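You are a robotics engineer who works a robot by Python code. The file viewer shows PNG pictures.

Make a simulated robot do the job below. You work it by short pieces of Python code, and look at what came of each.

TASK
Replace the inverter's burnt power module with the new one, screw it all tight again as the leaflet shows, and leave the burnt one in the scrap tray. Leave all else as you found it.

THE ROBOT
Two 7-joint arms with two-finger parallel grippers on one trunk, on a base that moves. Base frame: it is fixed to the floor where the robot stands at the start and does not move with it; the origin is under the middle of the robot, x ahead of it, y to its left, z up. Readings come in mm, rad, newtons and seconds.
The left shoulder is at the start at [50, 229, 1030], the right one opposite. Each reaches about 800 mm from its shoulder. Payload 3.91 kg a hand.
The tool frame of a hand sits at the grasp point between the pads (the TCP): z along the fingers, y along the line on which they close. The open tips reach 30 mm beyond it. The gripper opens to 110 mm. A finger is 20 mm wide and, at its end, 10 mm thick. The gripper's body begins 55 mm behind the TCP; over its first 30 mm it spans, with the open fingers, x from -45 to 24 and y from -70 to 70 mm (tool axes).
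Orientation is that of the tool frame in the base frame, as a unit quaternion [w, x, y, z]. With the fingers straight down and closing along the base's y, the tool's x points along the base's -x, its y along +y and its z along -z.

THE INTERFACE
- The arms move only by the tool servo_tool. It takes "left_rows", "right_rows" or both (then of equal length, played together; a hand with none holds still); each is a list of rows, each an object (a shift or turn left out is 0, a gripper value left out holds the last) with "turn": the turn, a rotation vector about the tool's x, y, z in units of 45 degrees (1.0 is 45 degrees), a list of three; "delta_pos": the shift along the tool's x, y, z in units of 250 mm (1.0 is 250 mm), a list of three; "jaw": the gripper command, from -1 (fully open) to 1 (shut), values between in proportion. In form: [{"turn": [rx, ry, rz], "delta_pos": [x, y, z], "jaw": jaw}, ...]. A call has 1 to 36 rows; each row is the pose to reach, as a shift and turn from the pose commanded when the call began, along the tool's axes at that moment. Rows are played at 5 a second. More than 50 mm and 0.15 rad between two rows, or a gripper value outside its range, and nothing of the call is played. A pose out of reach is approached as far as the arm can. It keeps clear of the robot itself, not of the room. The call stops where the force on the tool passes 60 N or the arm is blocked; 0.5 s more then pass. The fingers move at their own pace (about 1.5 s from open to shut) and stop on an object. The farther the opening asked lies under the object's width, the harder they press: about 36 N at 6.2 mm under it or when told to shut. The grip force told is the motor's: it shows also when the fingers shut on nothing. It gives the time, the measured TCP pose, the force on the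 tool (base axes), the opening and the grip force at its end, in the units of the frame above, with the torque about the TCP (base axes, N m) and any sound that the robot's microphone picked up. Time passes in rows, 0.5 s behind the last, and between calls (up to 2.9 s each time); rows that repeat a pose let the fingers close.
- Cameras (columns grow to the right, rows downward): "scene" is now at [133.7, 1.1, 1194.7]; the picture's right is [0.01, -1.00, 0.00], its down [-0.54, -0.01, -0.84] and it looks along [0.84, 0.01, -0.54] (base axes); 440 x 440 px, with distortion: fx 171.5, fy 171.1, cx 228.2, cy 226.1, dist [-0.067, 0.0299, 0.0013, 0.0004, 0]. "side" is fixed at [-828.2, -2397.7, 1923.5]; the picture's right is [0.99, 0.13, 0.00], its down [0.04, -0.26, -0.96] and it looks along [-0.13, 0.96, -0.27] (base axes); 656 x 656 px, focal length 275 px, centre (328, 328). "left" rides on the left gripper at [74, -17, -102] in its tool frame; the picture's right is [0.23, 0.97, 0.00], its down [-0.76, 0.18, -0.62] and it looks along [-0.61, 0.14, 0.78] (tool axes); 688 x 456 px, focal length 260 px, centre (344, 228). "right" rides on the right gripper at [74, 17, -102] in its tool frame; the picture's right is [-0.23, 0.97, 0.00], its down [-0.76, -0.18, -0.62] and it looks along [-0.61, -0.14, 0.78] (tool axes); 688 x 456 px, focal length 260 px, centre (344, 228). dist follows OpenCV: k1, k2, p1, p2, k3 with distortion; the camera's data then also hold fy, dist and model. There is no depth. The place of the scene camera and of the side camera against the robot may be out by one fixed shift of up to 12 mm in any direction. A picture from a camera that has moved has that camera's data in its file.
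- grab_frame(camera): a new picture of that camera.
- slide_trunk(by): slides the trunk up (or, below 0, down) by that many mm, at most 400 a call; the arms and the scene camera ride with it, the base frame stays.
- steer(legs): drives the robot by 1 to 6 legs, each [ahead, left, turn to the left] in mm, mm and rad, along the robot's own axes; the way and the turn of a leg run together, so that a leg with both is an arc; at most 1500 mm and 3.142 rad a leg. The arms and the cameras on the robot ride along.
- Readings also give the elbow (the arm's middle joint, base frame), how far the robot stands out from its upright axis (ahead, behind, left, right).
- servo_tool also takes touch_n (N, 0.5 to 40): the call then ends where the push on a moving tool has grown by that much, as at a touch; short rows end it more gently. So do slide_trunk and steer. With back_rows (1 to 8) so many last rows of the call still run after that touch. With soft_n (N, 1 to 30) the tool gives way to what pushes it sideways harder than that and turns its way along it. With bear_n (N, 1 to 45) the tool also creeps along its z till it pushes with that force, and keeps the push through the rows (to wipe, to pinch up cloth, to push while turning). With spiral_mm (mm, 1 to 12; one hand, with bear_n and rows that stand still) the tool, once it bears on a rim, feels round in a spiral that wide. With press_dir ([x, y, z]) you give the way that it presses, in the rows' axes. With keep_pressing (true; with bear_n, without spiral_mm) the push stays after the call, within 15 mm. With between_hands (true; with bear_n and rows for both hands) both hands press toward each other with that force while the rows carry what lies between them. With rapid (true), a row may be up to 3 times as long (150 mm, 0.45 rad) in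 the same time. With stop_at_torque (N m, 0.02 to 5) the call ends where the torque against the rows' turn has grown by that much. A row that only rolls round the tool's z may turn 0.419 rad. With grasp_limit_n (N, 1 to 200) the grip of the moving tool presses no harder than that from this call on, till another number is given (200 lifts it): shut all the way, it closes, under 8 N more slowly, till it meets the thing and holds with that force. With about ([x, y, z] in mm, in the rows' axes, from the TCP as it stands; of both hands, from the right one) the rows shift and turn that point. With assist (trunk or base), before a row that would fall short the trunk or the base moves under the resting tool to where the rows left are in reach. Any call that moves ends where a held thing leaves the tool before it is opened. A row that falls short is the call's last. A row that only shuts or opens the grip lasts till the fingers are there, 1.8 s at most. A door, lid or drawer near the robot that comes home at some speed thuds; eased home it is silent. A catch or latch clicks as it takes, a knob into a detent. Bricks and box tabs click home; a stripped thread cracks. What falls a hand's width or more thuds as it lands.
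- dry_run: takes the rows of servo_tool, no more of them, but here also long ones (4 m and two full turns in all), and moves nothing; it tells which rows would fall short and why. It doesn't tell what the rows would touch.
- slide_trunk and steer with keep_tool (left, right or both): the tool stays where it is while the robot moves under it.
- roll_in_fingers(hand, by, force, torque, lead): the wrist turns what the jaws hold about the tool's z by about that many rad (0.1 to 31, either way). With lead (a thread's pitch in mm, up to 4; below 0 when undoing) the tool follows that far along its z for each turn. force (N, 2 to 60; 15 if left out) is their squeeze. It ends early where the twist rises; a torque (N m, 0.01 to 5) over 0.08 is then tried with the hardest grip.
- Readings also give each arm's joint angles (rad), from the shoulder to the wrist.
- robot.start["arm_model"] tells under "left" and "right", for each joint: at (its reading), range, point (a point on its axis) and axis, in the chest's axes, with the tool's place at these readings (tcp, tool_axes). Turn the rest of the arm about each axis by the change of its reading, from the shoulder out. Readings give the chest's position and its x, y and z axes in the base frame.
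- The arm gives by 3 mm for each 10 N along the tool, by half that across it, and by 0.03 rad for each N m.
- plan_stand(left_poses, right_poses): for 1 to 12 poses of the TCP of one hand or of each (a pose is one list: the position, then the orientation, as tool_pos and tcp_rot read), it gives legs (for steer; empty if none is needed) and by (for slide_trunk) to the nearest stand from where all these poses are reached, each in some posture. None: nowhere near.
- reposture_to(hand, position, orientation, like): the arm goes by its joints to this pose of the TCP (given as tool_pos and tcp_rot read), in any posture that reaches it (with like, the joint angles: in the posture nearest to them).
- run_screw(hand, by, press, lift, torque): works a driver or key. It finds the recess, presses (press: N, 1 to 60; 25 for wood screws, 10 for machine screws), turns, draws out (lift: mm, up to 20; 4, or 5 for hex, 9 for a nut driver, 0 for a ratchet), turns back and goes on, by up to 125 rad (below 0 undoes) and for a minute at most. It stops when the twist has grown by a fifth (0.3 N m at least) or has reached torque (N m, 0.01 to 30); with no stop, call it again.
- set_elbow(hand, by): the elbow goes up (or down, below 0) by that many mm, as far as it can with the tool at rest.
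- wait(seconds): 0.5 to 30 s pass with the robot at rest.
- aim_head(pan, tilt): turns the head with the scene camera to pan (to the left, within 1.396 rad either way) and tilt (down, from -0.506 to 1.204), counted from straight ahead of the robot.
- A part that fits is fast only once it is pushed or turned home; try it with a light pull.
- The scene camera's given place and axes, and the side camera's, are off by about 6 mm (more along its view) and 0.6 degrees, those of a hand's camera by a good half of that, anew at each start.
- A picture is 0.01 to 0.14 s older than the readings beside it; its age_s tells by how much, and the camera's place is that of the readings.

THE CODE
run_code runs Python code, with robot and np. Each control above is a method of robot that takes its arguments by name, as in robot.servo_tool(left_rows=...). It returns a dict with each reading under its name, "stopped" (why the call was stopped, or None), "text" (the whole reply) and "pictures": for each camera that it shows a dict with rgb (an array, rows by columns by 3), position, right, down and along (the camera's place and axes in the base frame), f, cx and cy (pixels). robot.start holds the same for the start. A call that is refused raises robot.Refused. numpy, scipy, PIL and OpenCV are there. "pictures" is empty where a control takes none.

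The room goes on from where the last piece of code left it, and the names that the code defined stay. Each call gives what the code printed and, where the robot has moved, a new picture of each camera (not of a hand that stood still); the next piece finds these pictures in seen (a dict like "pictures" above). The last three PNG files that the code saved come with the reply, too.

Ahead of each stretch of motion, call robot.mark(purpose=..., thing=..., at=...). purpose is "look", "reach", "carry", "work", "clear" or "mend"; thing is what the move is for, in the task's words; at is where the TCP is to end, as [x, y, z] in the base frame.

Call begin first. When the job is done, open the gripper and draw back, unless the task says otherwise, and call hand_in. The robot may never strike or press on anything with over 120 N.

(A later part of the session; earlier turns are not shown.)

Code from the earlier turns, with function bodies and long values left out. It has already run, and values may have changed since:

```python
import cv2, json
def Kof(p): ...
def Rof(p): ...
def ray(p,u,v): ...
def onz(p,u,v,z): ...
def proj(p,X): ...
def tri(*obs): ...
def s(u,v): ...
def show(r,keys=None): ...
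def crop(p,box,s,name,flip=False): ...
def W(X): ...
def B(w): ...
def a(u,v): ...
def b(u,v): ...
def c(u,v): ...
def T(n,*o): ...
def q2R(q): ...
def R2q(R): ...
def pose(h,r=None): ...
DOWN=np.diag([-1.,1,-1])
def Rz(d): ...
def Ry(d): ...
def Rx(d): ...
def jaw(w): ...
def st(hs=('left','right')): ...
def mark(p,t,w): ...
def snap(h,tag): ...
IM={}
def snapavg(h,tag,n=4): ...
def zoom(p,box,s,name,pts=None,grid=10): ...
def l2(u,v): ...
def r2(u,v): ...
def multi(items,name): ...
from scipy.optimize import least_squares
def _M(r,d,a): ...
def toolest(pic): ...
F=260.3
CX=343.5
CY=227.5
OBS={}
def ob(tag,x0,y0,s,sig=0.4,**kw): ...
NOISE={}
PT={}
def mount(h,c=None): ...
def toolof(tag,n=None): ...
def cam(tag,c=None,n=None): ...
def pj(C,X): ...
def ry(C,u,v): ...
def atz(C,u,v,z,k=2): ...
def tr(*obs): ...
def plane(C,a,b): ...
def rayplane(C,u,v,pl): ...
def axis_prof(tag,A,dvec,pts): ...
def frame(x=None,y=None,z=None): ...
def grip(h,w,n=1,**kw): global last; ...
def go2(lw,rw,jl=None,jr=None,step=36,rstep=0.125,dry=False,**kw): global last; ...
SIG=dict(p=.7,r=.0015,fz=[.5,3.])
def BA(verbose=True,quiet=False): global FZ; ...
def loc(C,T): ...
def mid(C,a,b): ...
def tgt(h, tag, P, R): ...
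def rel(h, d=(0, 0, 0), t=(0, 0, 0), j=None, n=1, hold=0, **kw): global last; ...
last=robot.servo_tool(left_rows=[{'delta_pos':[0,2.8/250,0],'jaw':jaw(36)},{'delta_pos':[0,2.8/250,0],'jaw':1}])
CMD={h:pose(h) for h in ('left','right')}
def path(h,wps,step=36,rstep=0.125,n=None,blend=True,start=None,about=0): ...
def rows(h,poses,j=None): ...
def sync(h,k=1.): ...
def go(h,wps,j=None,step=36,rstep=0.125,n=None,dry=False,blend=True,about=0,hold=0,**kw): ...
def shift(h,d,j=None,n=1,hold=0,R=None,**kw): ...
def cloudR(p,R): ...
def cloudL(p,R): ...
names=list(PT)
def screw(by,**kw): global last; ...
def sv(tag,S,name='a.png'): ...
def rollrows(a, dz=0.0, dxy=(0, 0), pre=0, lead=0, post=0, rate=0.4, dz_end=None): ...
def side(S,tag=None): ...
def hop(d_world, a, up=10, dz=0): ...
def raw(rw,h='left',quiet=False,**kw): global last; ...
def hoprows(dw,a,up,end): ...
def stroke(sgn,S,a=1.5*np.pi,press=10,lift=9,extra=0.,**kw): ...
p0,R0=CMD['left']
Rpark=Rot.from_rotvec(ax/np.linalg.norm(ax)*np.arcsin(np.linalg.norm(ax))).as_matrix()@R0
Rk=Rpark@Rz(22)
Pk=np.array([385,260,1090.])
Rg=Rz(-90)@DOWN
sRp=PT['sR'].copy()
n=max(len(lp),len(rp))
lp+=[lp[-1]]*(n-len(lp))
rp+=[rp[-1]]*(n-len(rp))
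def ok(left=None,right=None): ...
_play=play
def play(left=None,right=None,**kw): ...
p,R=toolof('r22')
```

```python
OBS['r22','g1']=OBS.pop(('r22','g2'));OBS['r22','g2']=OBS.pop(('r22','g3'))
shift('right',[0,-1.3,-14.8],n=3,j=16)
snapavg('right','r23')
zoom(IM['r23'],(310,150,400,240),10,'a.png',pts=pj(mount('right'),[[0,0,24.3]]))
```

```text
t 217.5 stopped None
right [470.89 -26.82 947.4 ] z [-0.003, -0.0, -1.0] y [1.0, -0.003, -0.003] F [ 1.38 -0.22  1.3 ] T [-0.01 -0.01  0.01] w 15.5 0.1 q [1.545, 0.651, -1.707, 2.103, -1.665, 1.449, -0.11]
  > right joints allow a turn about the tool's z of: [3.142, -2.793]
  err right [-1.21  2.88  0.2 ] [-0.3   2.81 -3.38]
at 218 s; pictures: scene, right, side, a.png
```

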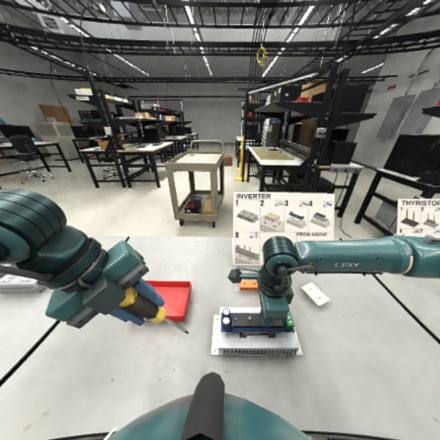

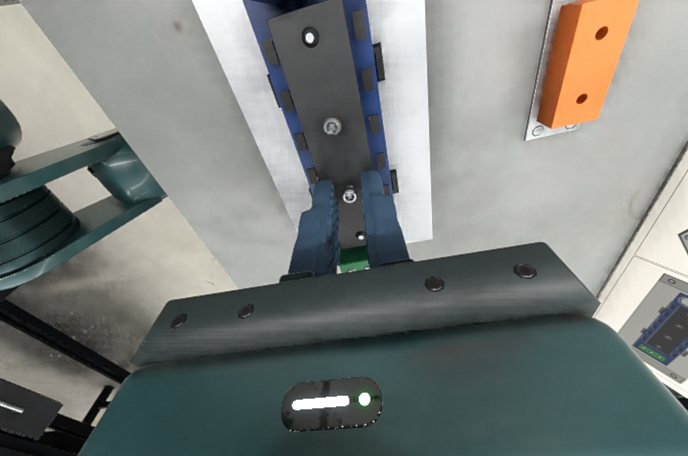

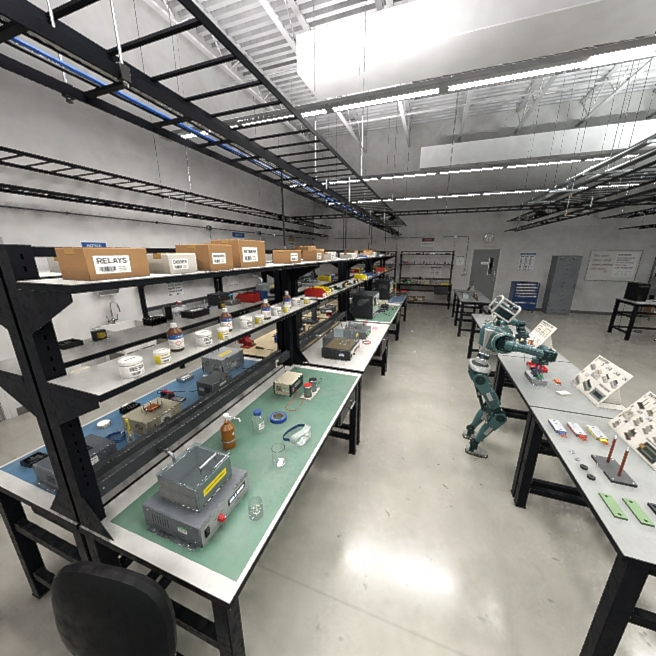

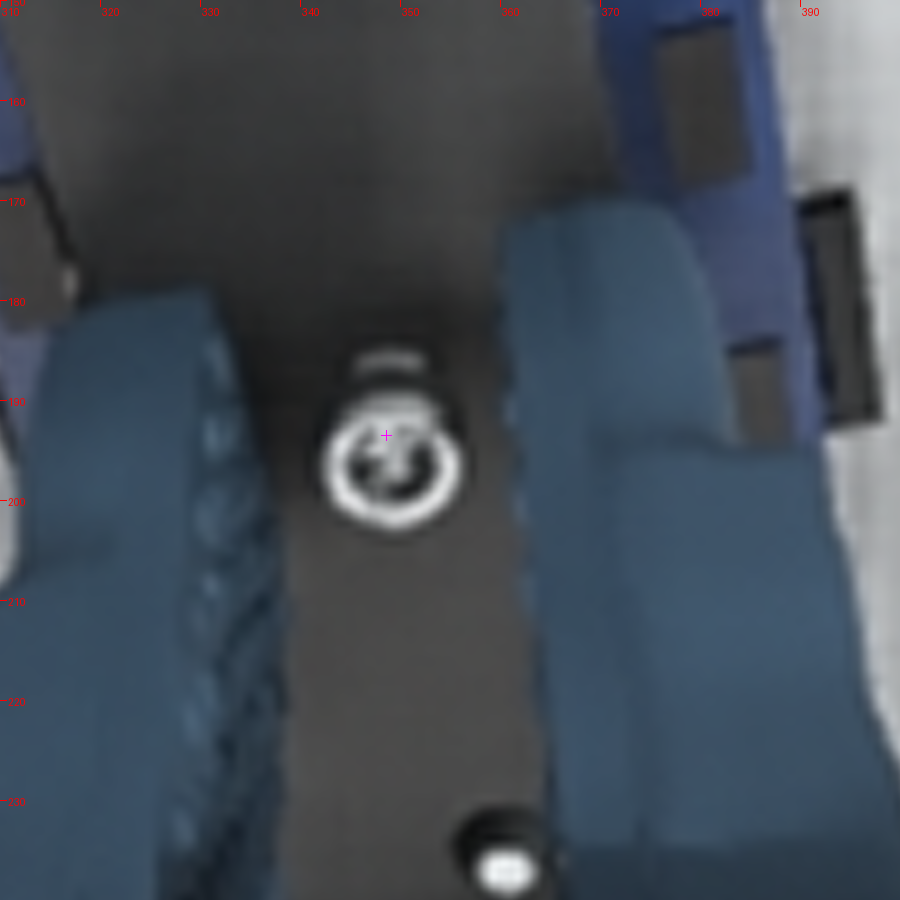

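```python
STATIC=['hL','hR','tFR','tFL','tBR','tBL','bFR','bFL']
def gray(tag):
    pic=IM[tag]
    if 'g' not in pic: pic['g']=pic['rgb'].astype(np.float32).mean(2)
    return pic['g']
def match(tag,n,rad=5.,srch=6,refs=None):
    C=cam(tag); X=PT[n]; c=pj(C,X); 
    if ((X-C[0])@C[1])[2]<30 or not(6<c[0]<682 and 6<c[1]<300): return None
    vd=(X-C[0])/np.linalg.norm(X-C[0]); cand=[]
    for t,m in OBS:
        if m==n and t!=tag and (refs is None or t in refs):
            d=X-cam(t)[0]; cand.append((np.linalg.norm(d/np.linalg.norm(d)-vd)+np.linalg.norm(d)/800,t))
    best=None; U=4; r=int(np.clip(rad*F/np.linalg.norm(X-C[0]),4,14))
    for _,t in sorted(cand)[:3]:
        g=np.arange(-r*U,r*U+1)/U; uu,vv=np.meshgrid(c[0]+g,c[1]+g)
        d=np.stack([(uu-CX)/F,(vv-CY)/F,np.ones_like(uu)],-1)@C[1].T; Xp=C[0]+d*((X[2]-C[0][2])/d[...,2:])
        Cr=cam(t); uv=(pj(Cr,Xp)+(np.array(OBS[t,n][:2])-pj(Cr,X))*.5).astype(np.float32)
        if uv.min()<0 or uv[...,0].max()>687: continue
        tp=cv2.remap(gray(t),uv[...,0],uv[...,1],cv2.INTER_CUBIC)
        g2=np.arange(-(r+srch)*U,(r+srch)*U+1)/U; uu,vv=np.meshgrid(c[0]+g2,c[1]+g2)
        im=cv2.remap(gray(tag),uu.astype(np.float32),vv.astype(np.float32),cv2.INTER_CUBIC,borderMode=cv2.BORDER_REPLICATE)
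        sc=cv2.matchTemplate(im,tp,cv2.TM_CCOEFF_NORMED); i,j=np.unravel_index(sc.argmax(),sc.shape)
        if 0<i<sc.shape[0]-1 and 0<j<sc.shape[1]-1 and (best is None or sc[i,j]>best[2]): best=(c[0]+j/U-srch,c[1]+i/U-srch,float(sc[i,j]))
    return best
def fitpose(tag,verbose=True):
    ns=[n for t,n in OBS if t==tag and n in PT]; o=np.array([OBS[tag,n] for n in ns]); X=np.array([PT[n] for n in ns])
    f=lambda x:np.r_[((pj(cam(tag,None,x),X)-o[:,:2])/o[:,2:]).ravel(),x/np.array([SIG['p']]*3+[SIG['r']]*3)]
    s=least_squares(f,np.zeros(6),loss='soft_l1',x_scale=[1,1,1,.002,.002,.002]); NOISE[tag]=s.x
    e=pj(cam(tag),X)-o[:,:2]
    if verbose: print(tag,'true',toolof(tag)[0],'corr',s.x[:3],s.x[3:]*1000,{n:x.round(1).tolist() for n,x in zip(ns,e)})
    return dict(zip(ns,e))
def auto(tag,extra=(),thr=.85):
    for n in STATIC+list(extra):
        if n in PT:
            m=match(tag,n)
            if m and m[2]>thr: OBS[tag,n]=(m[0],m[1],.4)
    if not [1 for t,n in OBS if t==tag]: print('no landmarks'); return toolof(tag)
    e=fitpose(tag,False)
    for n,x in e.items():
        if np.linalg.norm(x)>1.5: del OBS[tag,n]
    fitpose(tag); return toolof(tag)
BA(False,quiet=['r22'])
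p,R=auto('r23',['pinL','pinR','sL2','sR2','kFL','kBL','g1','g2']); print(R.T@(PT['sR2']-p))
```

```text
left [-1.73  0.15 -2.45] [-0.03 -1.16 -4.68] sd [0.26 0.23 0.65] [1.06 1.2  1.24]
right [ 2.92 -2.37 -3.97] [0.28 2.22 0.08] sd [0.3  0.28 0.65] [1.28 1.49 1.32]
finger [ 9.45 28.17] rms 0.55
r1 rms 0.39 [-0.06 -0.55  0.73] [-0.34 -0.41 -0.49] [('cap2', [0.5, 1.1])]
r22 rms 0.23 [0.54 0.65 0.13] [-0.17  0.23 -0.19] []
r23 true [471.7  -27.09 945.62] corr [ 0.36  0.37 -0.68] [-0.33  0.14 -0.32] {'hL': [0.1, 0.1], 'hR': [-0.2, 0.1], 'tBR': [0.3, 0.1], 'pinL': [-0.0, -0.1], 'pinR': [0.1, -0.1], 'sL2': [-0.1, 0.1], 'sR2': [0.0, -0.2]}
[-1.69  0.06 24.07]
at 218 s; pictures: none, as the robot has not moved
```

```python
pc=CMD['right'][0]+[0,-1.3,0]
play(right=[(pc,Rg)]*3,jr=[15.5,15.5,0],grasp_limit_n=15)
snapavg('right','r24'); p,R=auto('r24',['pinL','sL2','kFL','kBL']); print(R.T@(PT['sR2']-p))
zoom(IM['r24'],(310,150,400,240),10,'a.png',pts=pj(mount('right'),[[0,0,24.3]]))
```

```text
t 218.8 stopped None
right [471.91 -28.75 944.6 ] z [-0.003, -0.0, -1.0] y [1.0, -0.003, -0.003] F [-0.57 -0.22 -0.1 ] T [-0.   -0.04  0.04] w 7.7 24.3 q [1.545, 0.658, -1.707, 2.105, -1.665, 1.449, -0.115]
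  > right joints allow a turn about the tool's z of: [3.142, -2.793]
  err right [-0.19  2.25 -2.6 ] [-0.3   2.81 -3.38]
r24 true [471.81 -29.2  945.12] corr [-0.22  0.06  0.68] [-0.46 -0.35 -0.19] {'hL': [0.1, 0.1], 'hR': [-0.2, 0.2], 'tFR': [1.1, -0.1], 'tBR': [0.3, 0.2], 'pinL': [-0.1, -0.3], 'sL2': [-0.3, 0.1]}
[ 0.42 -0.1  23.57]
at 219 s; pictures: scene, right, side, a.png
```

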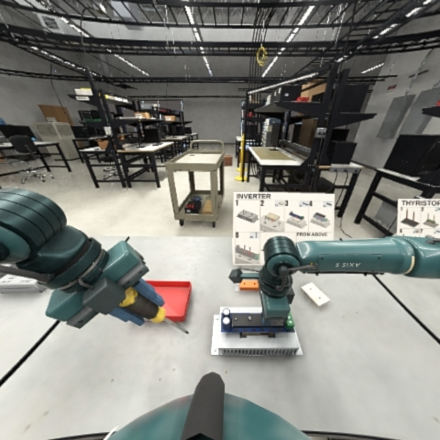

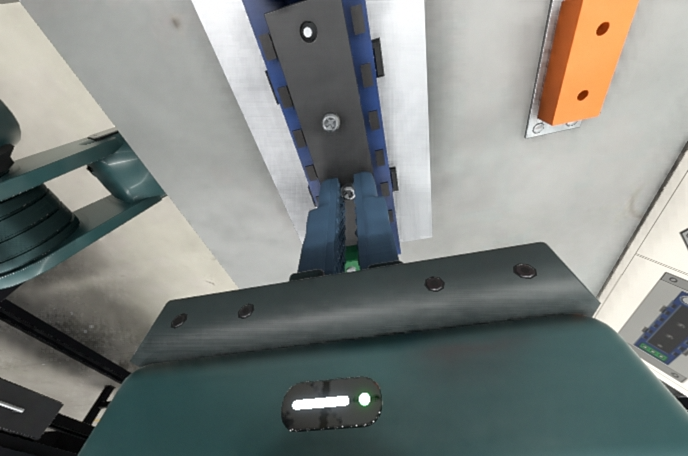

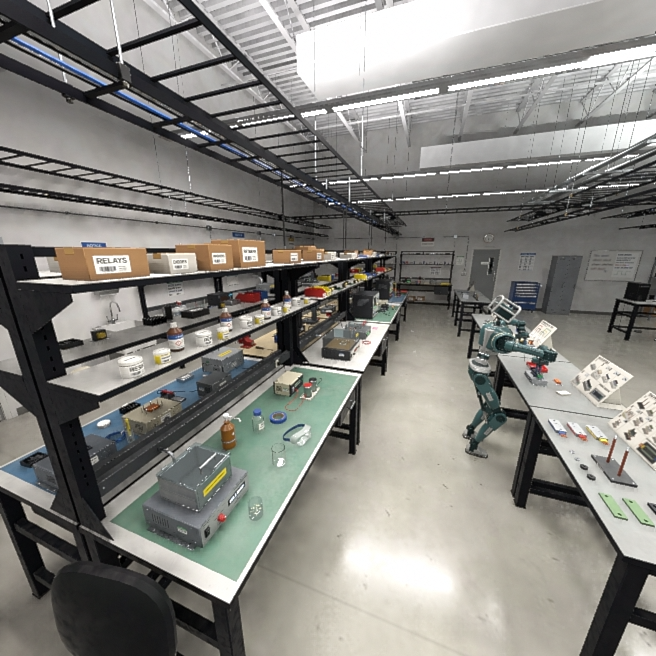

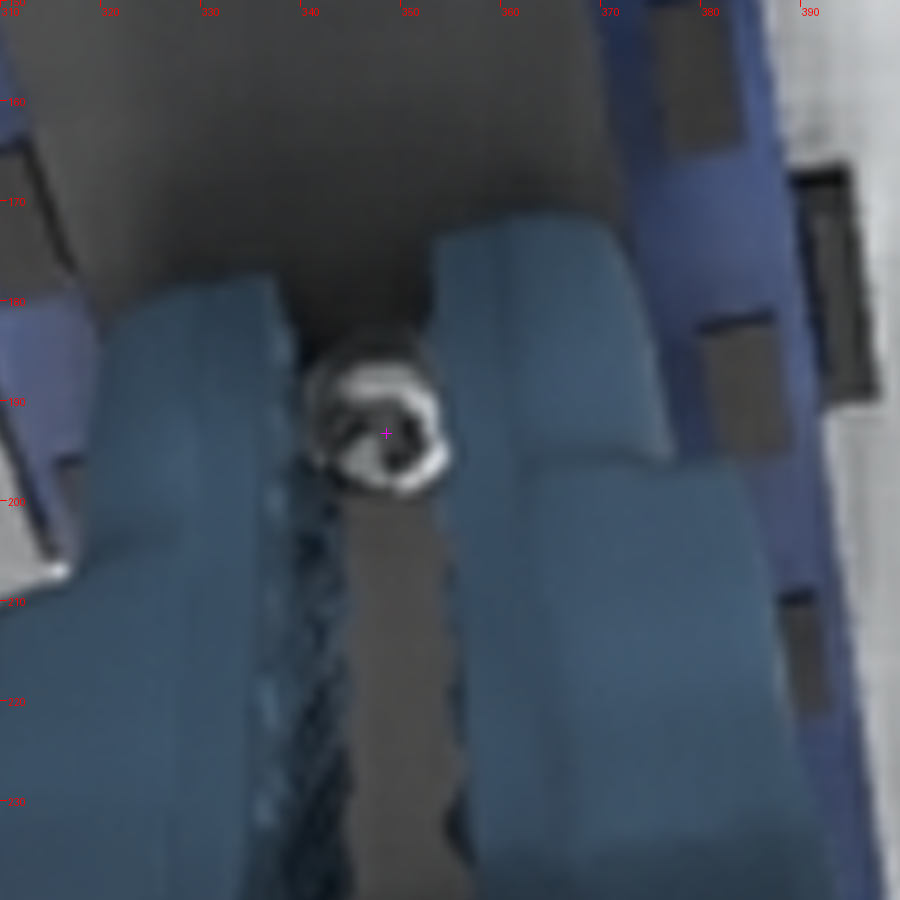

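```python
mark('work','right screw',pose('right')[0]+[0,0,8])
shift('right',[0,0,8],n=4,touch_n=6)
snapavg('right','r25'); p,R=auto('r25',['pinL','sL2','kFL','kBL']); print(R.T@(PT['sR2']-p))
snapavg('left','l25')
multi([(IM['r25'],(320,160,380,220),10,pj(mount('right'),[[0,0,24.3]])),(IM['l25'],(405,145,455,195),12,None)],'a.png')
```

```text
t 219.9 stopped stopped in row 3 (right hand): the force on the tool changed by as much as was asked; the commanded pose now lies on the row's line, as far along as the tool got
right [471.91 -28.75 944.7 ] z [-0.003, -0.0, -1.0] y [1.0, -0.003, -0.003] F [-0.84 -1.31  0.3 ] T [0.03 0.01 0.  ] w 7.7 24.3 q [1.543, 0.658, -1.705, 2.105, -1.667, 1.45, -0.115]
  > right joints allow a turn about the tool's z of: [3.142, -2.793]
  > stopped in row 3 (right hand): the force on the tool changed by as much as was asked; the commanded pose now lies on the row's line, as far along as the tool got
  err right [ -0.19   2.25 -10.5 ] [-0.3   2.81 -3.38]
r25 true [471.79 -29.23 945.12] corr [-0.25  0.03  0.64] [-0.5  -0.31 -0.14] {'hL': [0.0, 0.0], 'hR': [-0.1, 0.1], 'tFR': [0.6, -0.1], 'tBR': [0.1, 0.4], 'pinL': [-0.0, -0.2], 'sL2': [-0.2, 0.0]}
[ 0.45 -0.08 23.57]
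at 220 s; pictures: scene, side, a.png
```

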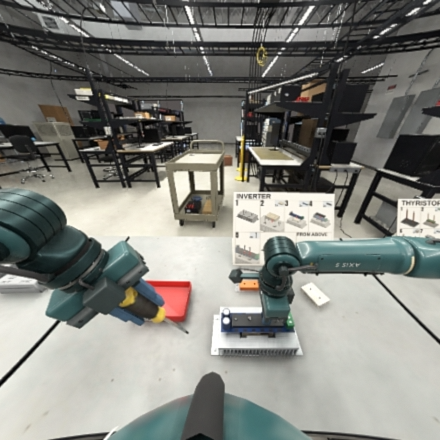

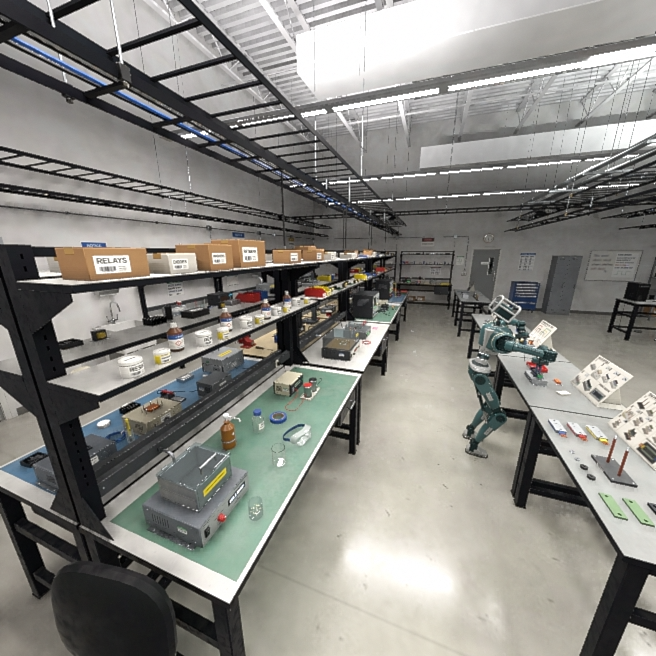

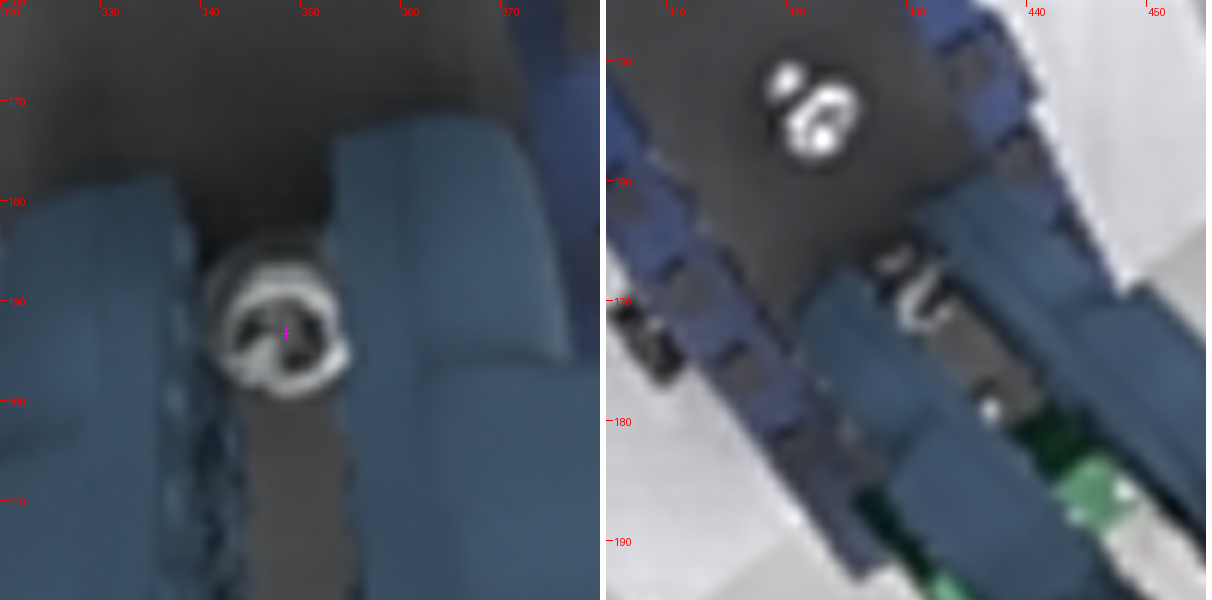

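```python
def roll(by,**kw):
    global last
    last=robot.roll_in_fingers(hand='right',by=by,**kw); st('right'); sync('right')
roll(-20,force=15,lead=-0.7)
snapavg('right','r26'); p,R=auto('r26',['pinL','pinR','sL2','kFL','kBL','g1','g2','g3']); print(R.T@(PT['sR2']-p))
snapavg('left','l26')
multi([(IM['r26'],(320,160,380,220),10,pj(mount('right'),[[0,0,24.3]])),(IM['l26'],(405,145,455,195),12,None)],'a.png')
```

```text
t 227.3 stopped it has come off its thread and is still held
right [473.61 -26.64 950.5 ] z [-0.004, 0.007, -1.0] y [-0.767, 0.642, 0.008] F [-0.85  0.63 -0.1 ] T [ 0.01 -0.04  0.  ] w 7.7 24.5 q [1.567, 0.651, -1.714, 2.098, -1.641, 1.442, -2.564]
  > fingers rolled: -2.443
  > strokes: 2
  > stopped: it has come off its thread and is still held
r26 true [472.23 -28.19 950.32] corr [-0.97 -1.45 -0.24] [-0.28  0.36 -0.07] {'hR': [0.3, 0.0], 'tFL': [0.0, 0.0], 'tBR': [-0.7, -0.5], 'pinL': [-0.1, 0.2], 'pinR': [-0.2, -0.4], 'sL2': [0.1, -0.5], 'g1': [0.1, 0.2], 'g2': [0.1, 0.1], 'g3': [0.0, 0.1]}
[ 0.83 -0.18 28.76]
at 227 s; pictures: scene, right, side, a.png
```

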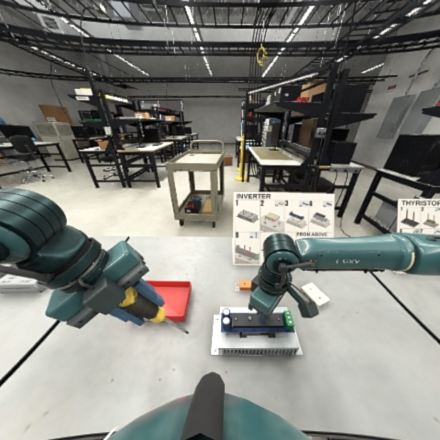

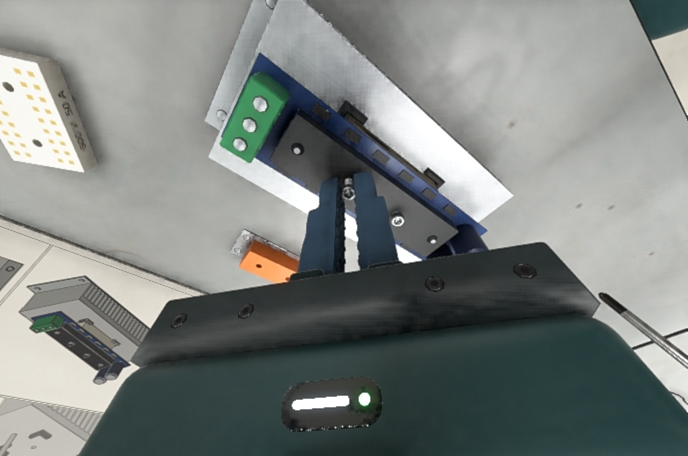

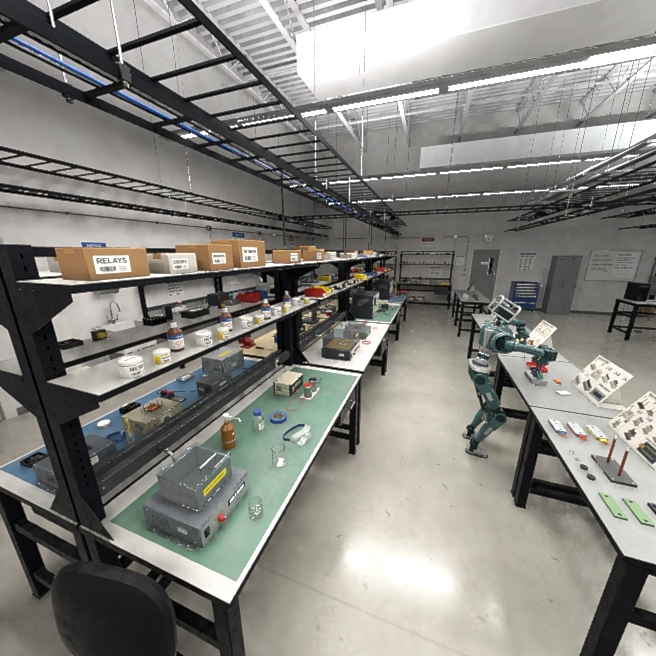

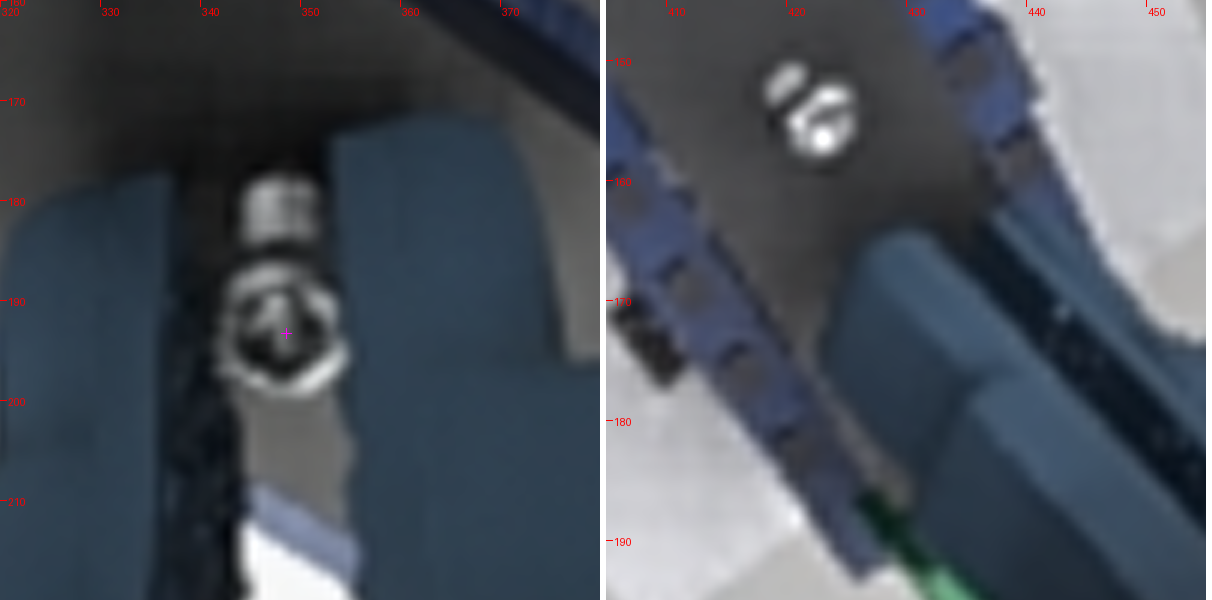

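```python
p0,R0=CMD['right']; hR=PT['hR'].copy(); hL=PT['hL'].copy()
mark('carry','right screw',hR+[0,0,62])
Rv=frame(z=[0,0,-1],y=R0[:,1])
pp=path('right',[(p0+[0,0,38],R0)],n=6,blend=False)
pp+=path('right',[(p0+[15,0,48],Rv),(np.array([hR[0]-12,hR[1],985]),DOWN),(hR+[0,0,78],DOWN)],start=pp[-1],step=30)
play(right=pp)
snapavg('right','r27');snapavg('left','l27'); p,R=auto('r27',['pinL','pinR','sL2','mh1','mh2','m1','m4','m3']); auto('l27',['pinL','pinR','sL2','cap1','cap2','g1','g2','g3','mh1','mh2'])
multi([(IM['r27'],(310,120,390,220),8,pj(mount('right'),[[0,0,24.3],[0,0,62]])),(IM['l27'],(470,30,550,130),8,pj(cam('l27'),[p+R@[0,0,z] for z in (30,62)]))],'a.png')
```

```text
t 231.3 stopped None
right [631.28 -27.79 939.6 ] z [-0.002, -0.0, -1.0] y [0.002, 1.0, -0.0] F [-0.02  0.1  -0.5 ] T [-0.03 -0.01  0.  ] w 7.7 24.5 q [1.55, 0.438, -1.698, 1.417, -1.569, 1.433, -2.164]
  > right joints allow a turn about the tool's z of: [5.061, -0.698]
  err right [-0.3  -0.91  0.29] [-0.21  1.99 -2.47]
r27 true [629.81 -27.97 940.51] corr [-1.25  0.05  0.84] [-0.75  0.38 -0.09] {'hL': [0.0, 0.0], 'hR': [0.4, -0.1], 'mh1': [-0.0, 0.1], 'mh2': [0.1, 0.0], 'm1': [-0.0, 0.2], 'm4': [-0.2, -0.5], 'm3': [-0.2, -0.0]}
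l27 true [ 400.15  218.08 1089.11] corr [ 1.08  0.61 -0.09] [-0.51 -1.23  0.8 ] {'hL': [0.1, -0.0], 'hR': [-0.1, 0.1], 'tFR': [-0.1, -0.1], 'tFL': [0.4, 0.0], 'tBL': [0.1, -0.5], 'pinL': [-0.3, -0.3], 'pinR': [0.2, -0.0], 'sL2': [-0.0, 0.1], 'cap1': [-0.0, -0.7], 'cap2': [-0.6, 0.4], 'g1': [0.3, -0.1], 'g2': [-0.0, 0.2], 'g3': [-0.0, 0.2], 'mh1': [0.2, 0.1], 'mh2': [0.1, 0.1]}
at 231 s; pictures: scene, right, side, a.png
```

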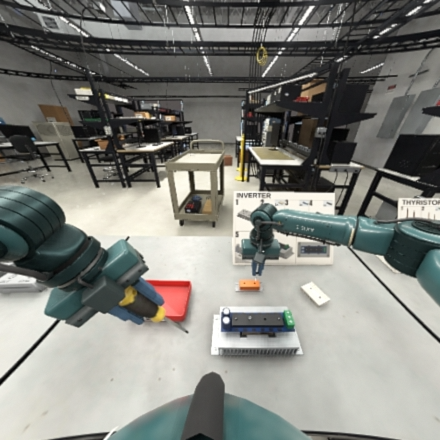

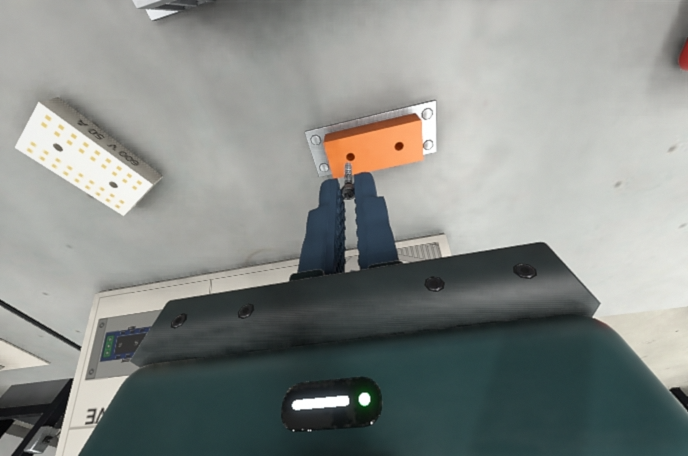

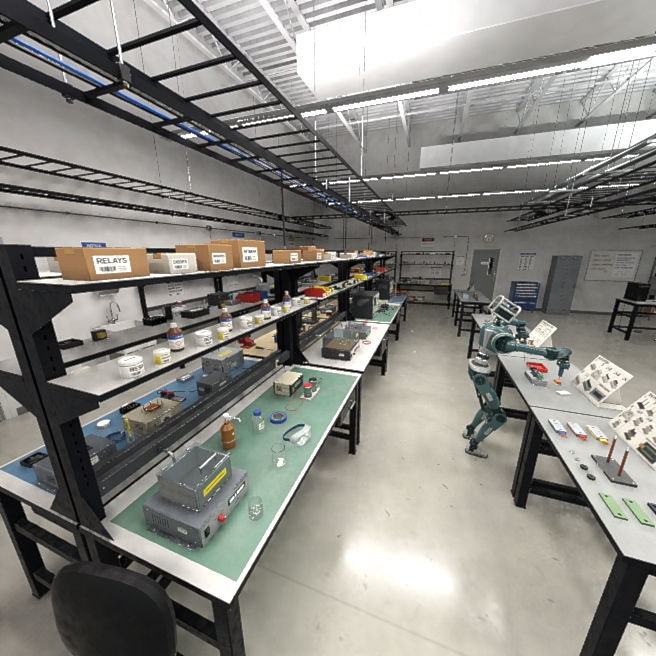

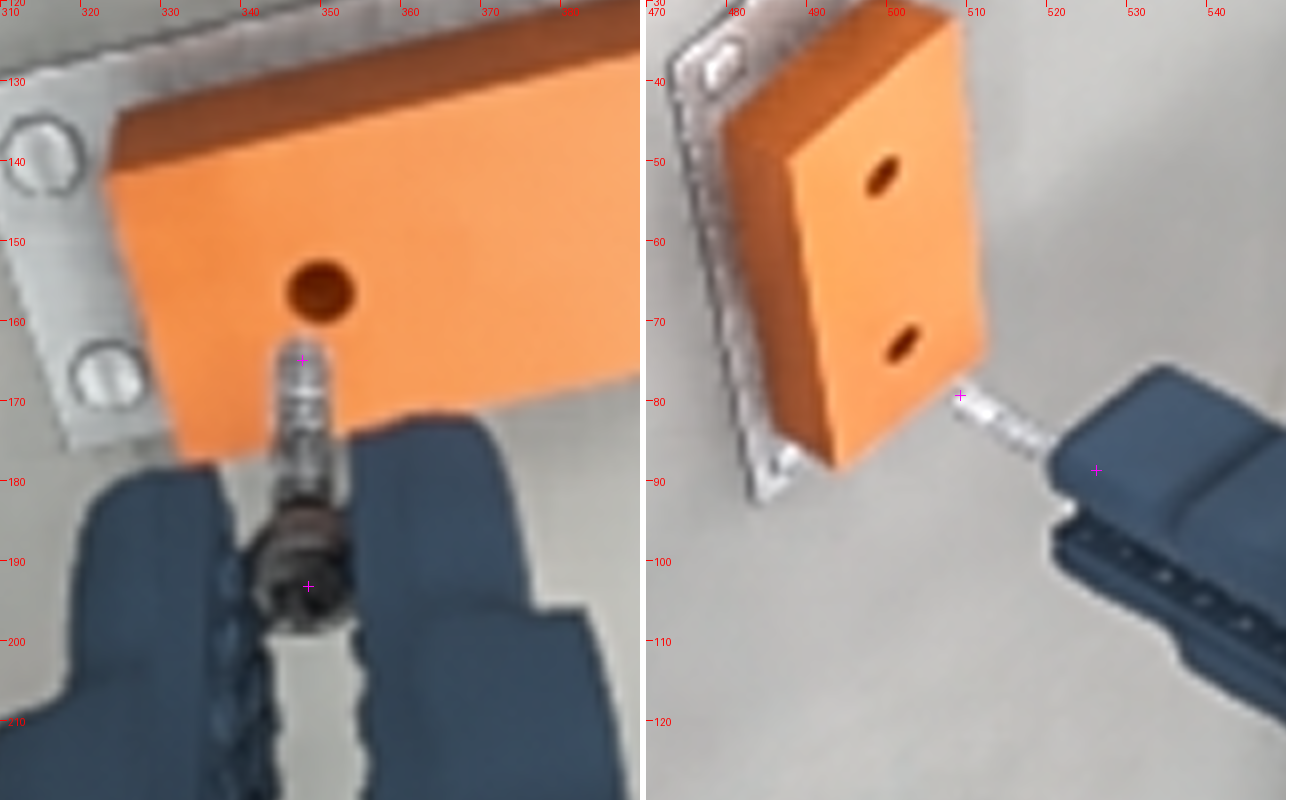

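```python
X,e=tr(('r27',347.5,164.6),('l27',509.2,79.2)); print(X,e,R.T@(X-p)); print(hR-X)
ST=np.array([0.2,-0.2,62.])
d=hR-(p+R@ST); print(d)
shift('right',[d[0],d[1],d[2]+3],n=3)
snapavg('right','r28'); p,R=auto('r28',['mh1','mh2','m1','m4','m3']); print(hR-(p+R@ST))
snapavg('left','l28')
multi([(IM['r28'],(320,135,380,205),10,pj(mount('right'),[ST])),(IM['l28'],(480,50,540,110),10,None)],'a.png')
```

```text
[629.79 -28.18 877.9 ] [0.2, 0.2] [-0.13 -0.18 62.61]
[  1.79   1.3  -16.59]
[  2.12   1.32 -17.2 ]
t 232.3 stopped None
right [633.59 -26.17 925.  ] z [-0.002, -0.0, -1.0] y [0.0, 1.0, -0.0] F [-0.36  0.74  0.4 ] T [-0.02 -0.01  0.05] w 7.7 24.2 q [1.524, 0.426, -1.709, 1.395, -1.585, 1.408, -2.173]
  > right joints allow a turn about the tool's z of: [5.061, -0.698]
  err right [-0.1  -0.61 -0.11] [-0.21  1.99 -0.48]
r28 true [631.57 -26.63 924.93] corr [-1.51  0.18  0.29] [-0.13  0.05 -0.26] {'hL': [0.1, -0.0], 'mh1': [0.1, 0.2], 'mh2': [-0.0, 0.0], 'm1': [0.0, -0.2], 'm4': [-0.5, -0.5], 'm3': [0.0, 0.2]}
[ 0.31 -0.05 -1.62]
at 232 s; pictures: scene, right, side, a.png
```

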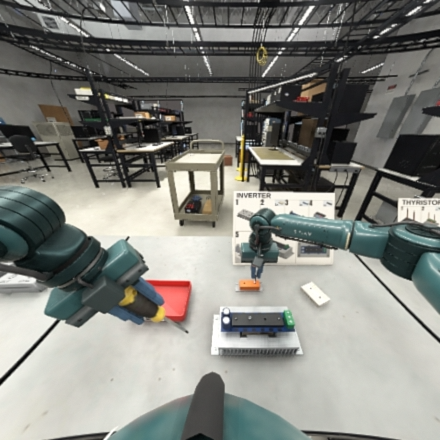

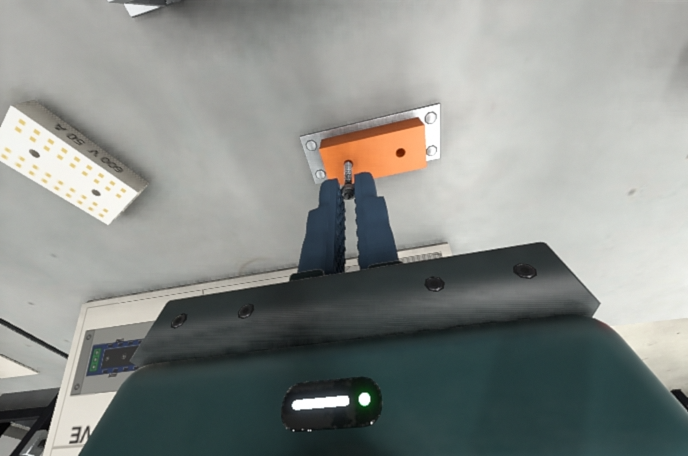

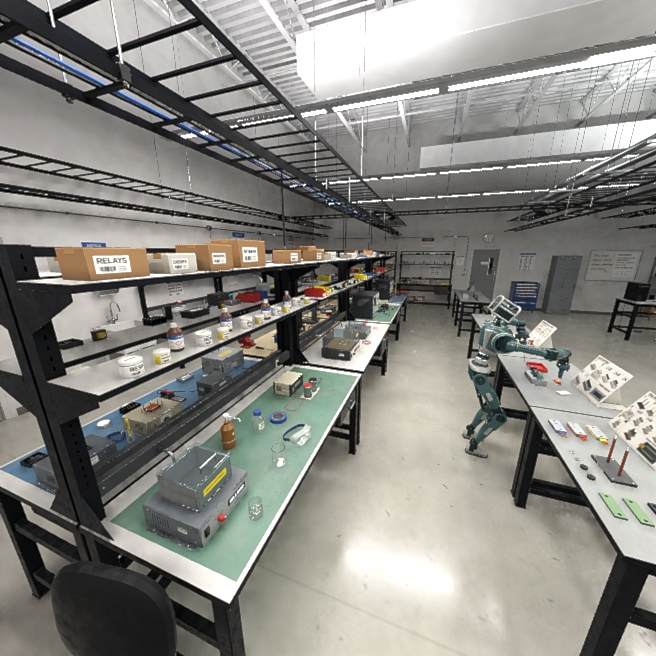

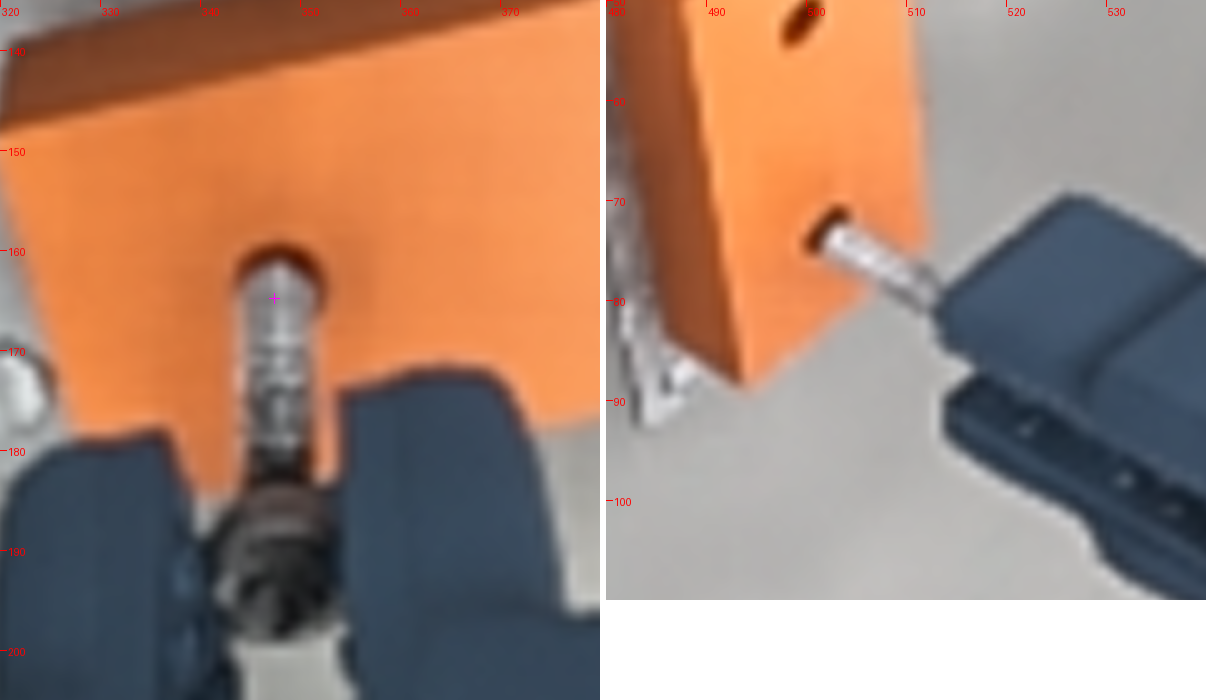

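```python
shift('right',[0,0,-24],n=9,touch_n=3)
snapavg('right','r29'); p,R=auto('r29',['mh1','mh2','m1','m4','m3']); print(hR-(p+R@ST))
snapavg('left','l29')
multi([(IM['r29'],(320,135,380,205),10,pj(mount('right'),[ST])),(IM['l29'],(480,50,540,110),10,None)],'a.png')
```

```text
t 234.6 stopped stopped in row 9 (right hand): the force on the tool changed by as much as was asked; the commanded pose now lies on the row's line, as far along as the tool got
right [632.11 -25.46 904.4 ] z [0.0, 0.0, -1.0] y [0.002, 1.0, 0.0] F [0.71 0.05 0.3 ] T [-0.03  0.05 -0.02] w 7.7 24.8 q [1.489, 0.419, -1.723, 1.381, -1.609, 1.375, -2.173]
  > right joints allow a turn about the tool's z of: [5.236, -0.698]
  > stopped in row 9 (right hand): the force on the tool changed by as much as was asked; the commanded pose now lies on the row's line, as far along as the tool got
  err right [-1.59  0.1   3.29] [ 0.    0.   -2.47]
r29 true [631.13 -26.42 904.5 ] corr [-0.43 -0.99  0.22] [-0.74  0.04  0.18] {'hL': [-0.1, -0.1], 'mh2': [0.1, 0.1], 'm4': [-0.0, -0.1], 'm3': [-0.1, 0.1]}
[ 0.67 -0.26 18.81]
at 235 s; pictures: scene, right, side, a.png
```

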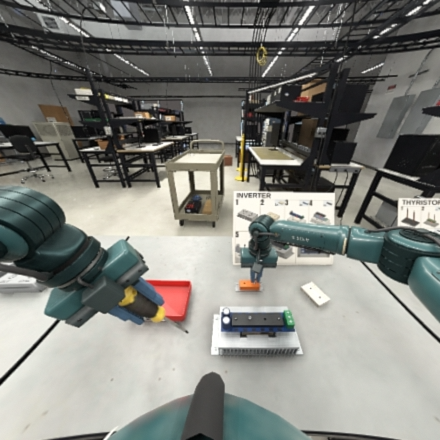

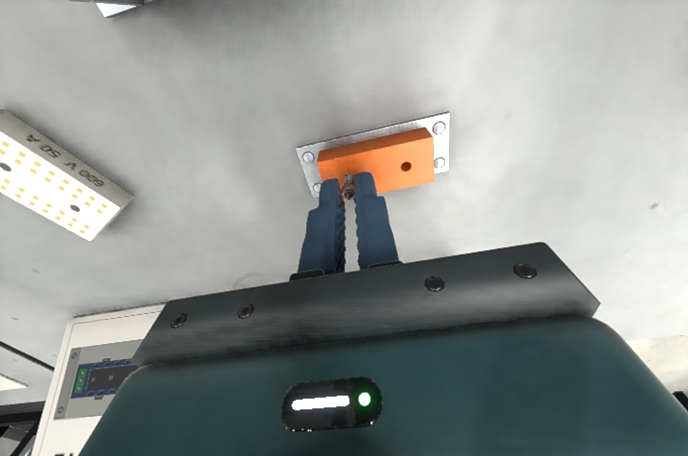

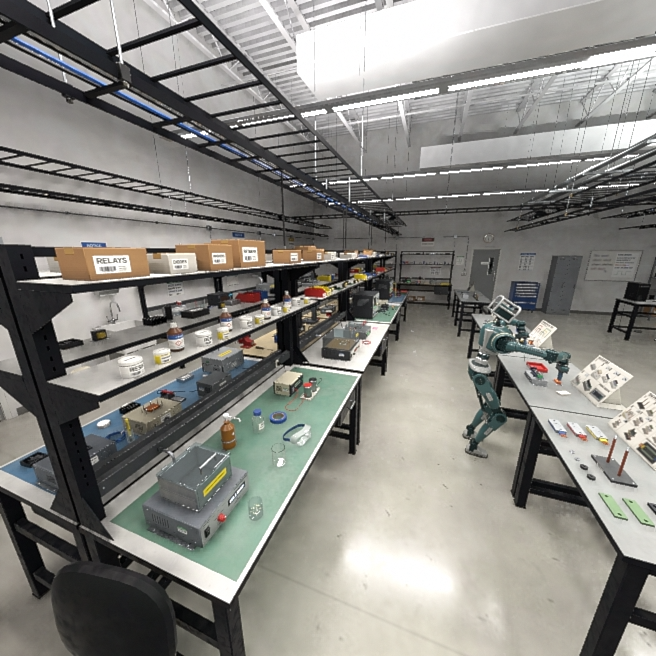

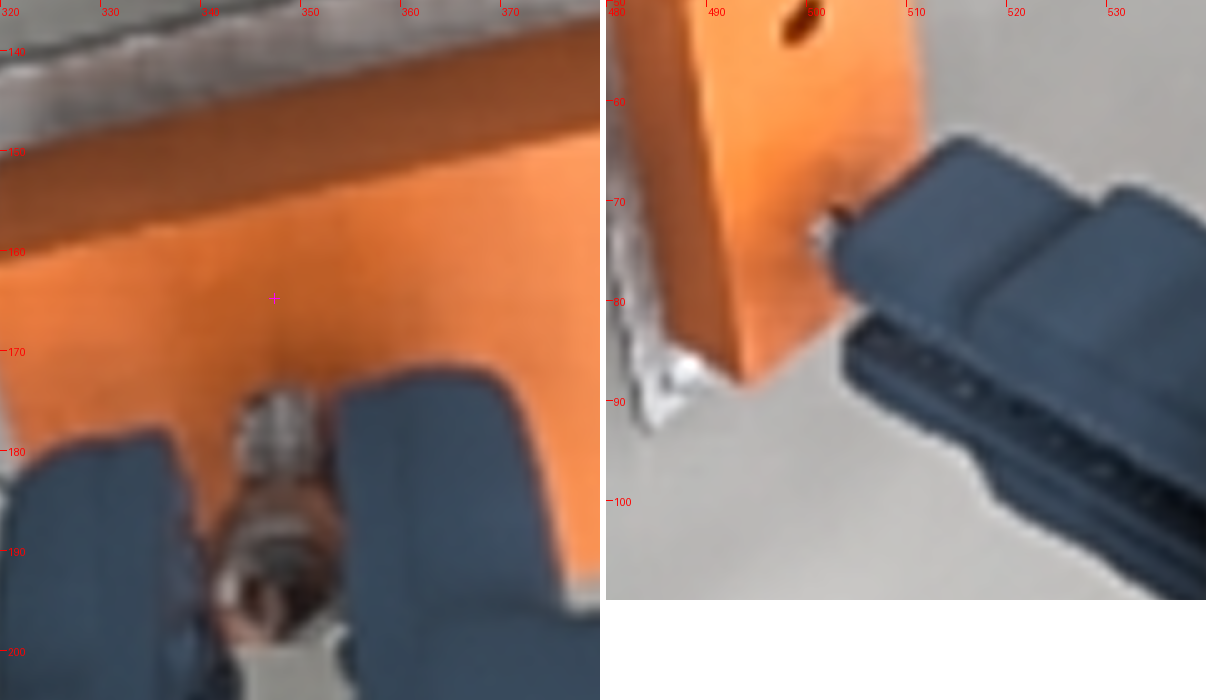

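```python
HOLD_Z=904.5
mark('clear','right screw',pose('right')[0]+[0,0,30])
grip('right',18)
sL2=PT['sL2'].copy(); p0,R0=CMD['right']
mark('reach','left screw',[sL2[0],sL2[1],945])
go('right',[(p0+[0,0,35],R0),(np.array([570,-10,980.]),Rz(-30)@DOWN),(np.array([sL2[0]+6,sL2[1],975]),Rg),(np.array([sL2[0],sL2[1],958]),Rg)],step=30)
snapavg('right','r30'); p,R=auto('r30',['pinL','pinR','sL2','kFL','kBL','cap1','cap2']); print(R.T@(PT['sL2']-p))
zoom(IM['r30'],(310,150,400,240),10,'a.png',pts=pj(cam('r30'),[sL2]))
```

```text
t 235.2 stopped None
right [632.09 -25.37 904.3 ] z [-0.002, -0.0, -1.0] y [0.0, 1.0, -0.0] F [-0.63  0.07 -0.4 ] T [ 0.01 -0.01 -0.01] w 18.0 0.0 q [1.489, 0.419, -1.723, 1.381, -1.609, 1.375, -2.173]
  > right joints allow a turn about the tool's z of: [5.236, -0.698]
t 239.0 stopped None
right [472.72  11.22 959.2 ] z [0.0, -0.003, -1.0] y [1.0, 0.001, 0.0] F [-0.39 -0.08 -0.1 ] T [-0.02 -0.    0.  ] w 18.0 0.1 q [1.588, 0.517, -1.702, 2.042, -1.614, 1.459, -0.047]
  > right joints allow a turn about the tool's z of: [2.967, -2.793]
  err right [ 0.9  -0.12  1.2 ] [-2.81 -0.3   0.99]
r30 true [473.31  10.98 958.09] corr [ 0.15 -0.59 -0.75] [-0.38 -0.22 -1.97] {'hL': [-0.2, 0.2], 'tFL': [0.0, 0.2], 'bFL': [0.7, -1.2], 'pinL': [-0.3, -0.1], 'pinR': [0.2, 0.1]}
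[ 0.51 -1.51 36.74]
at 239 s; pictures: scene, right, side, a.png
```

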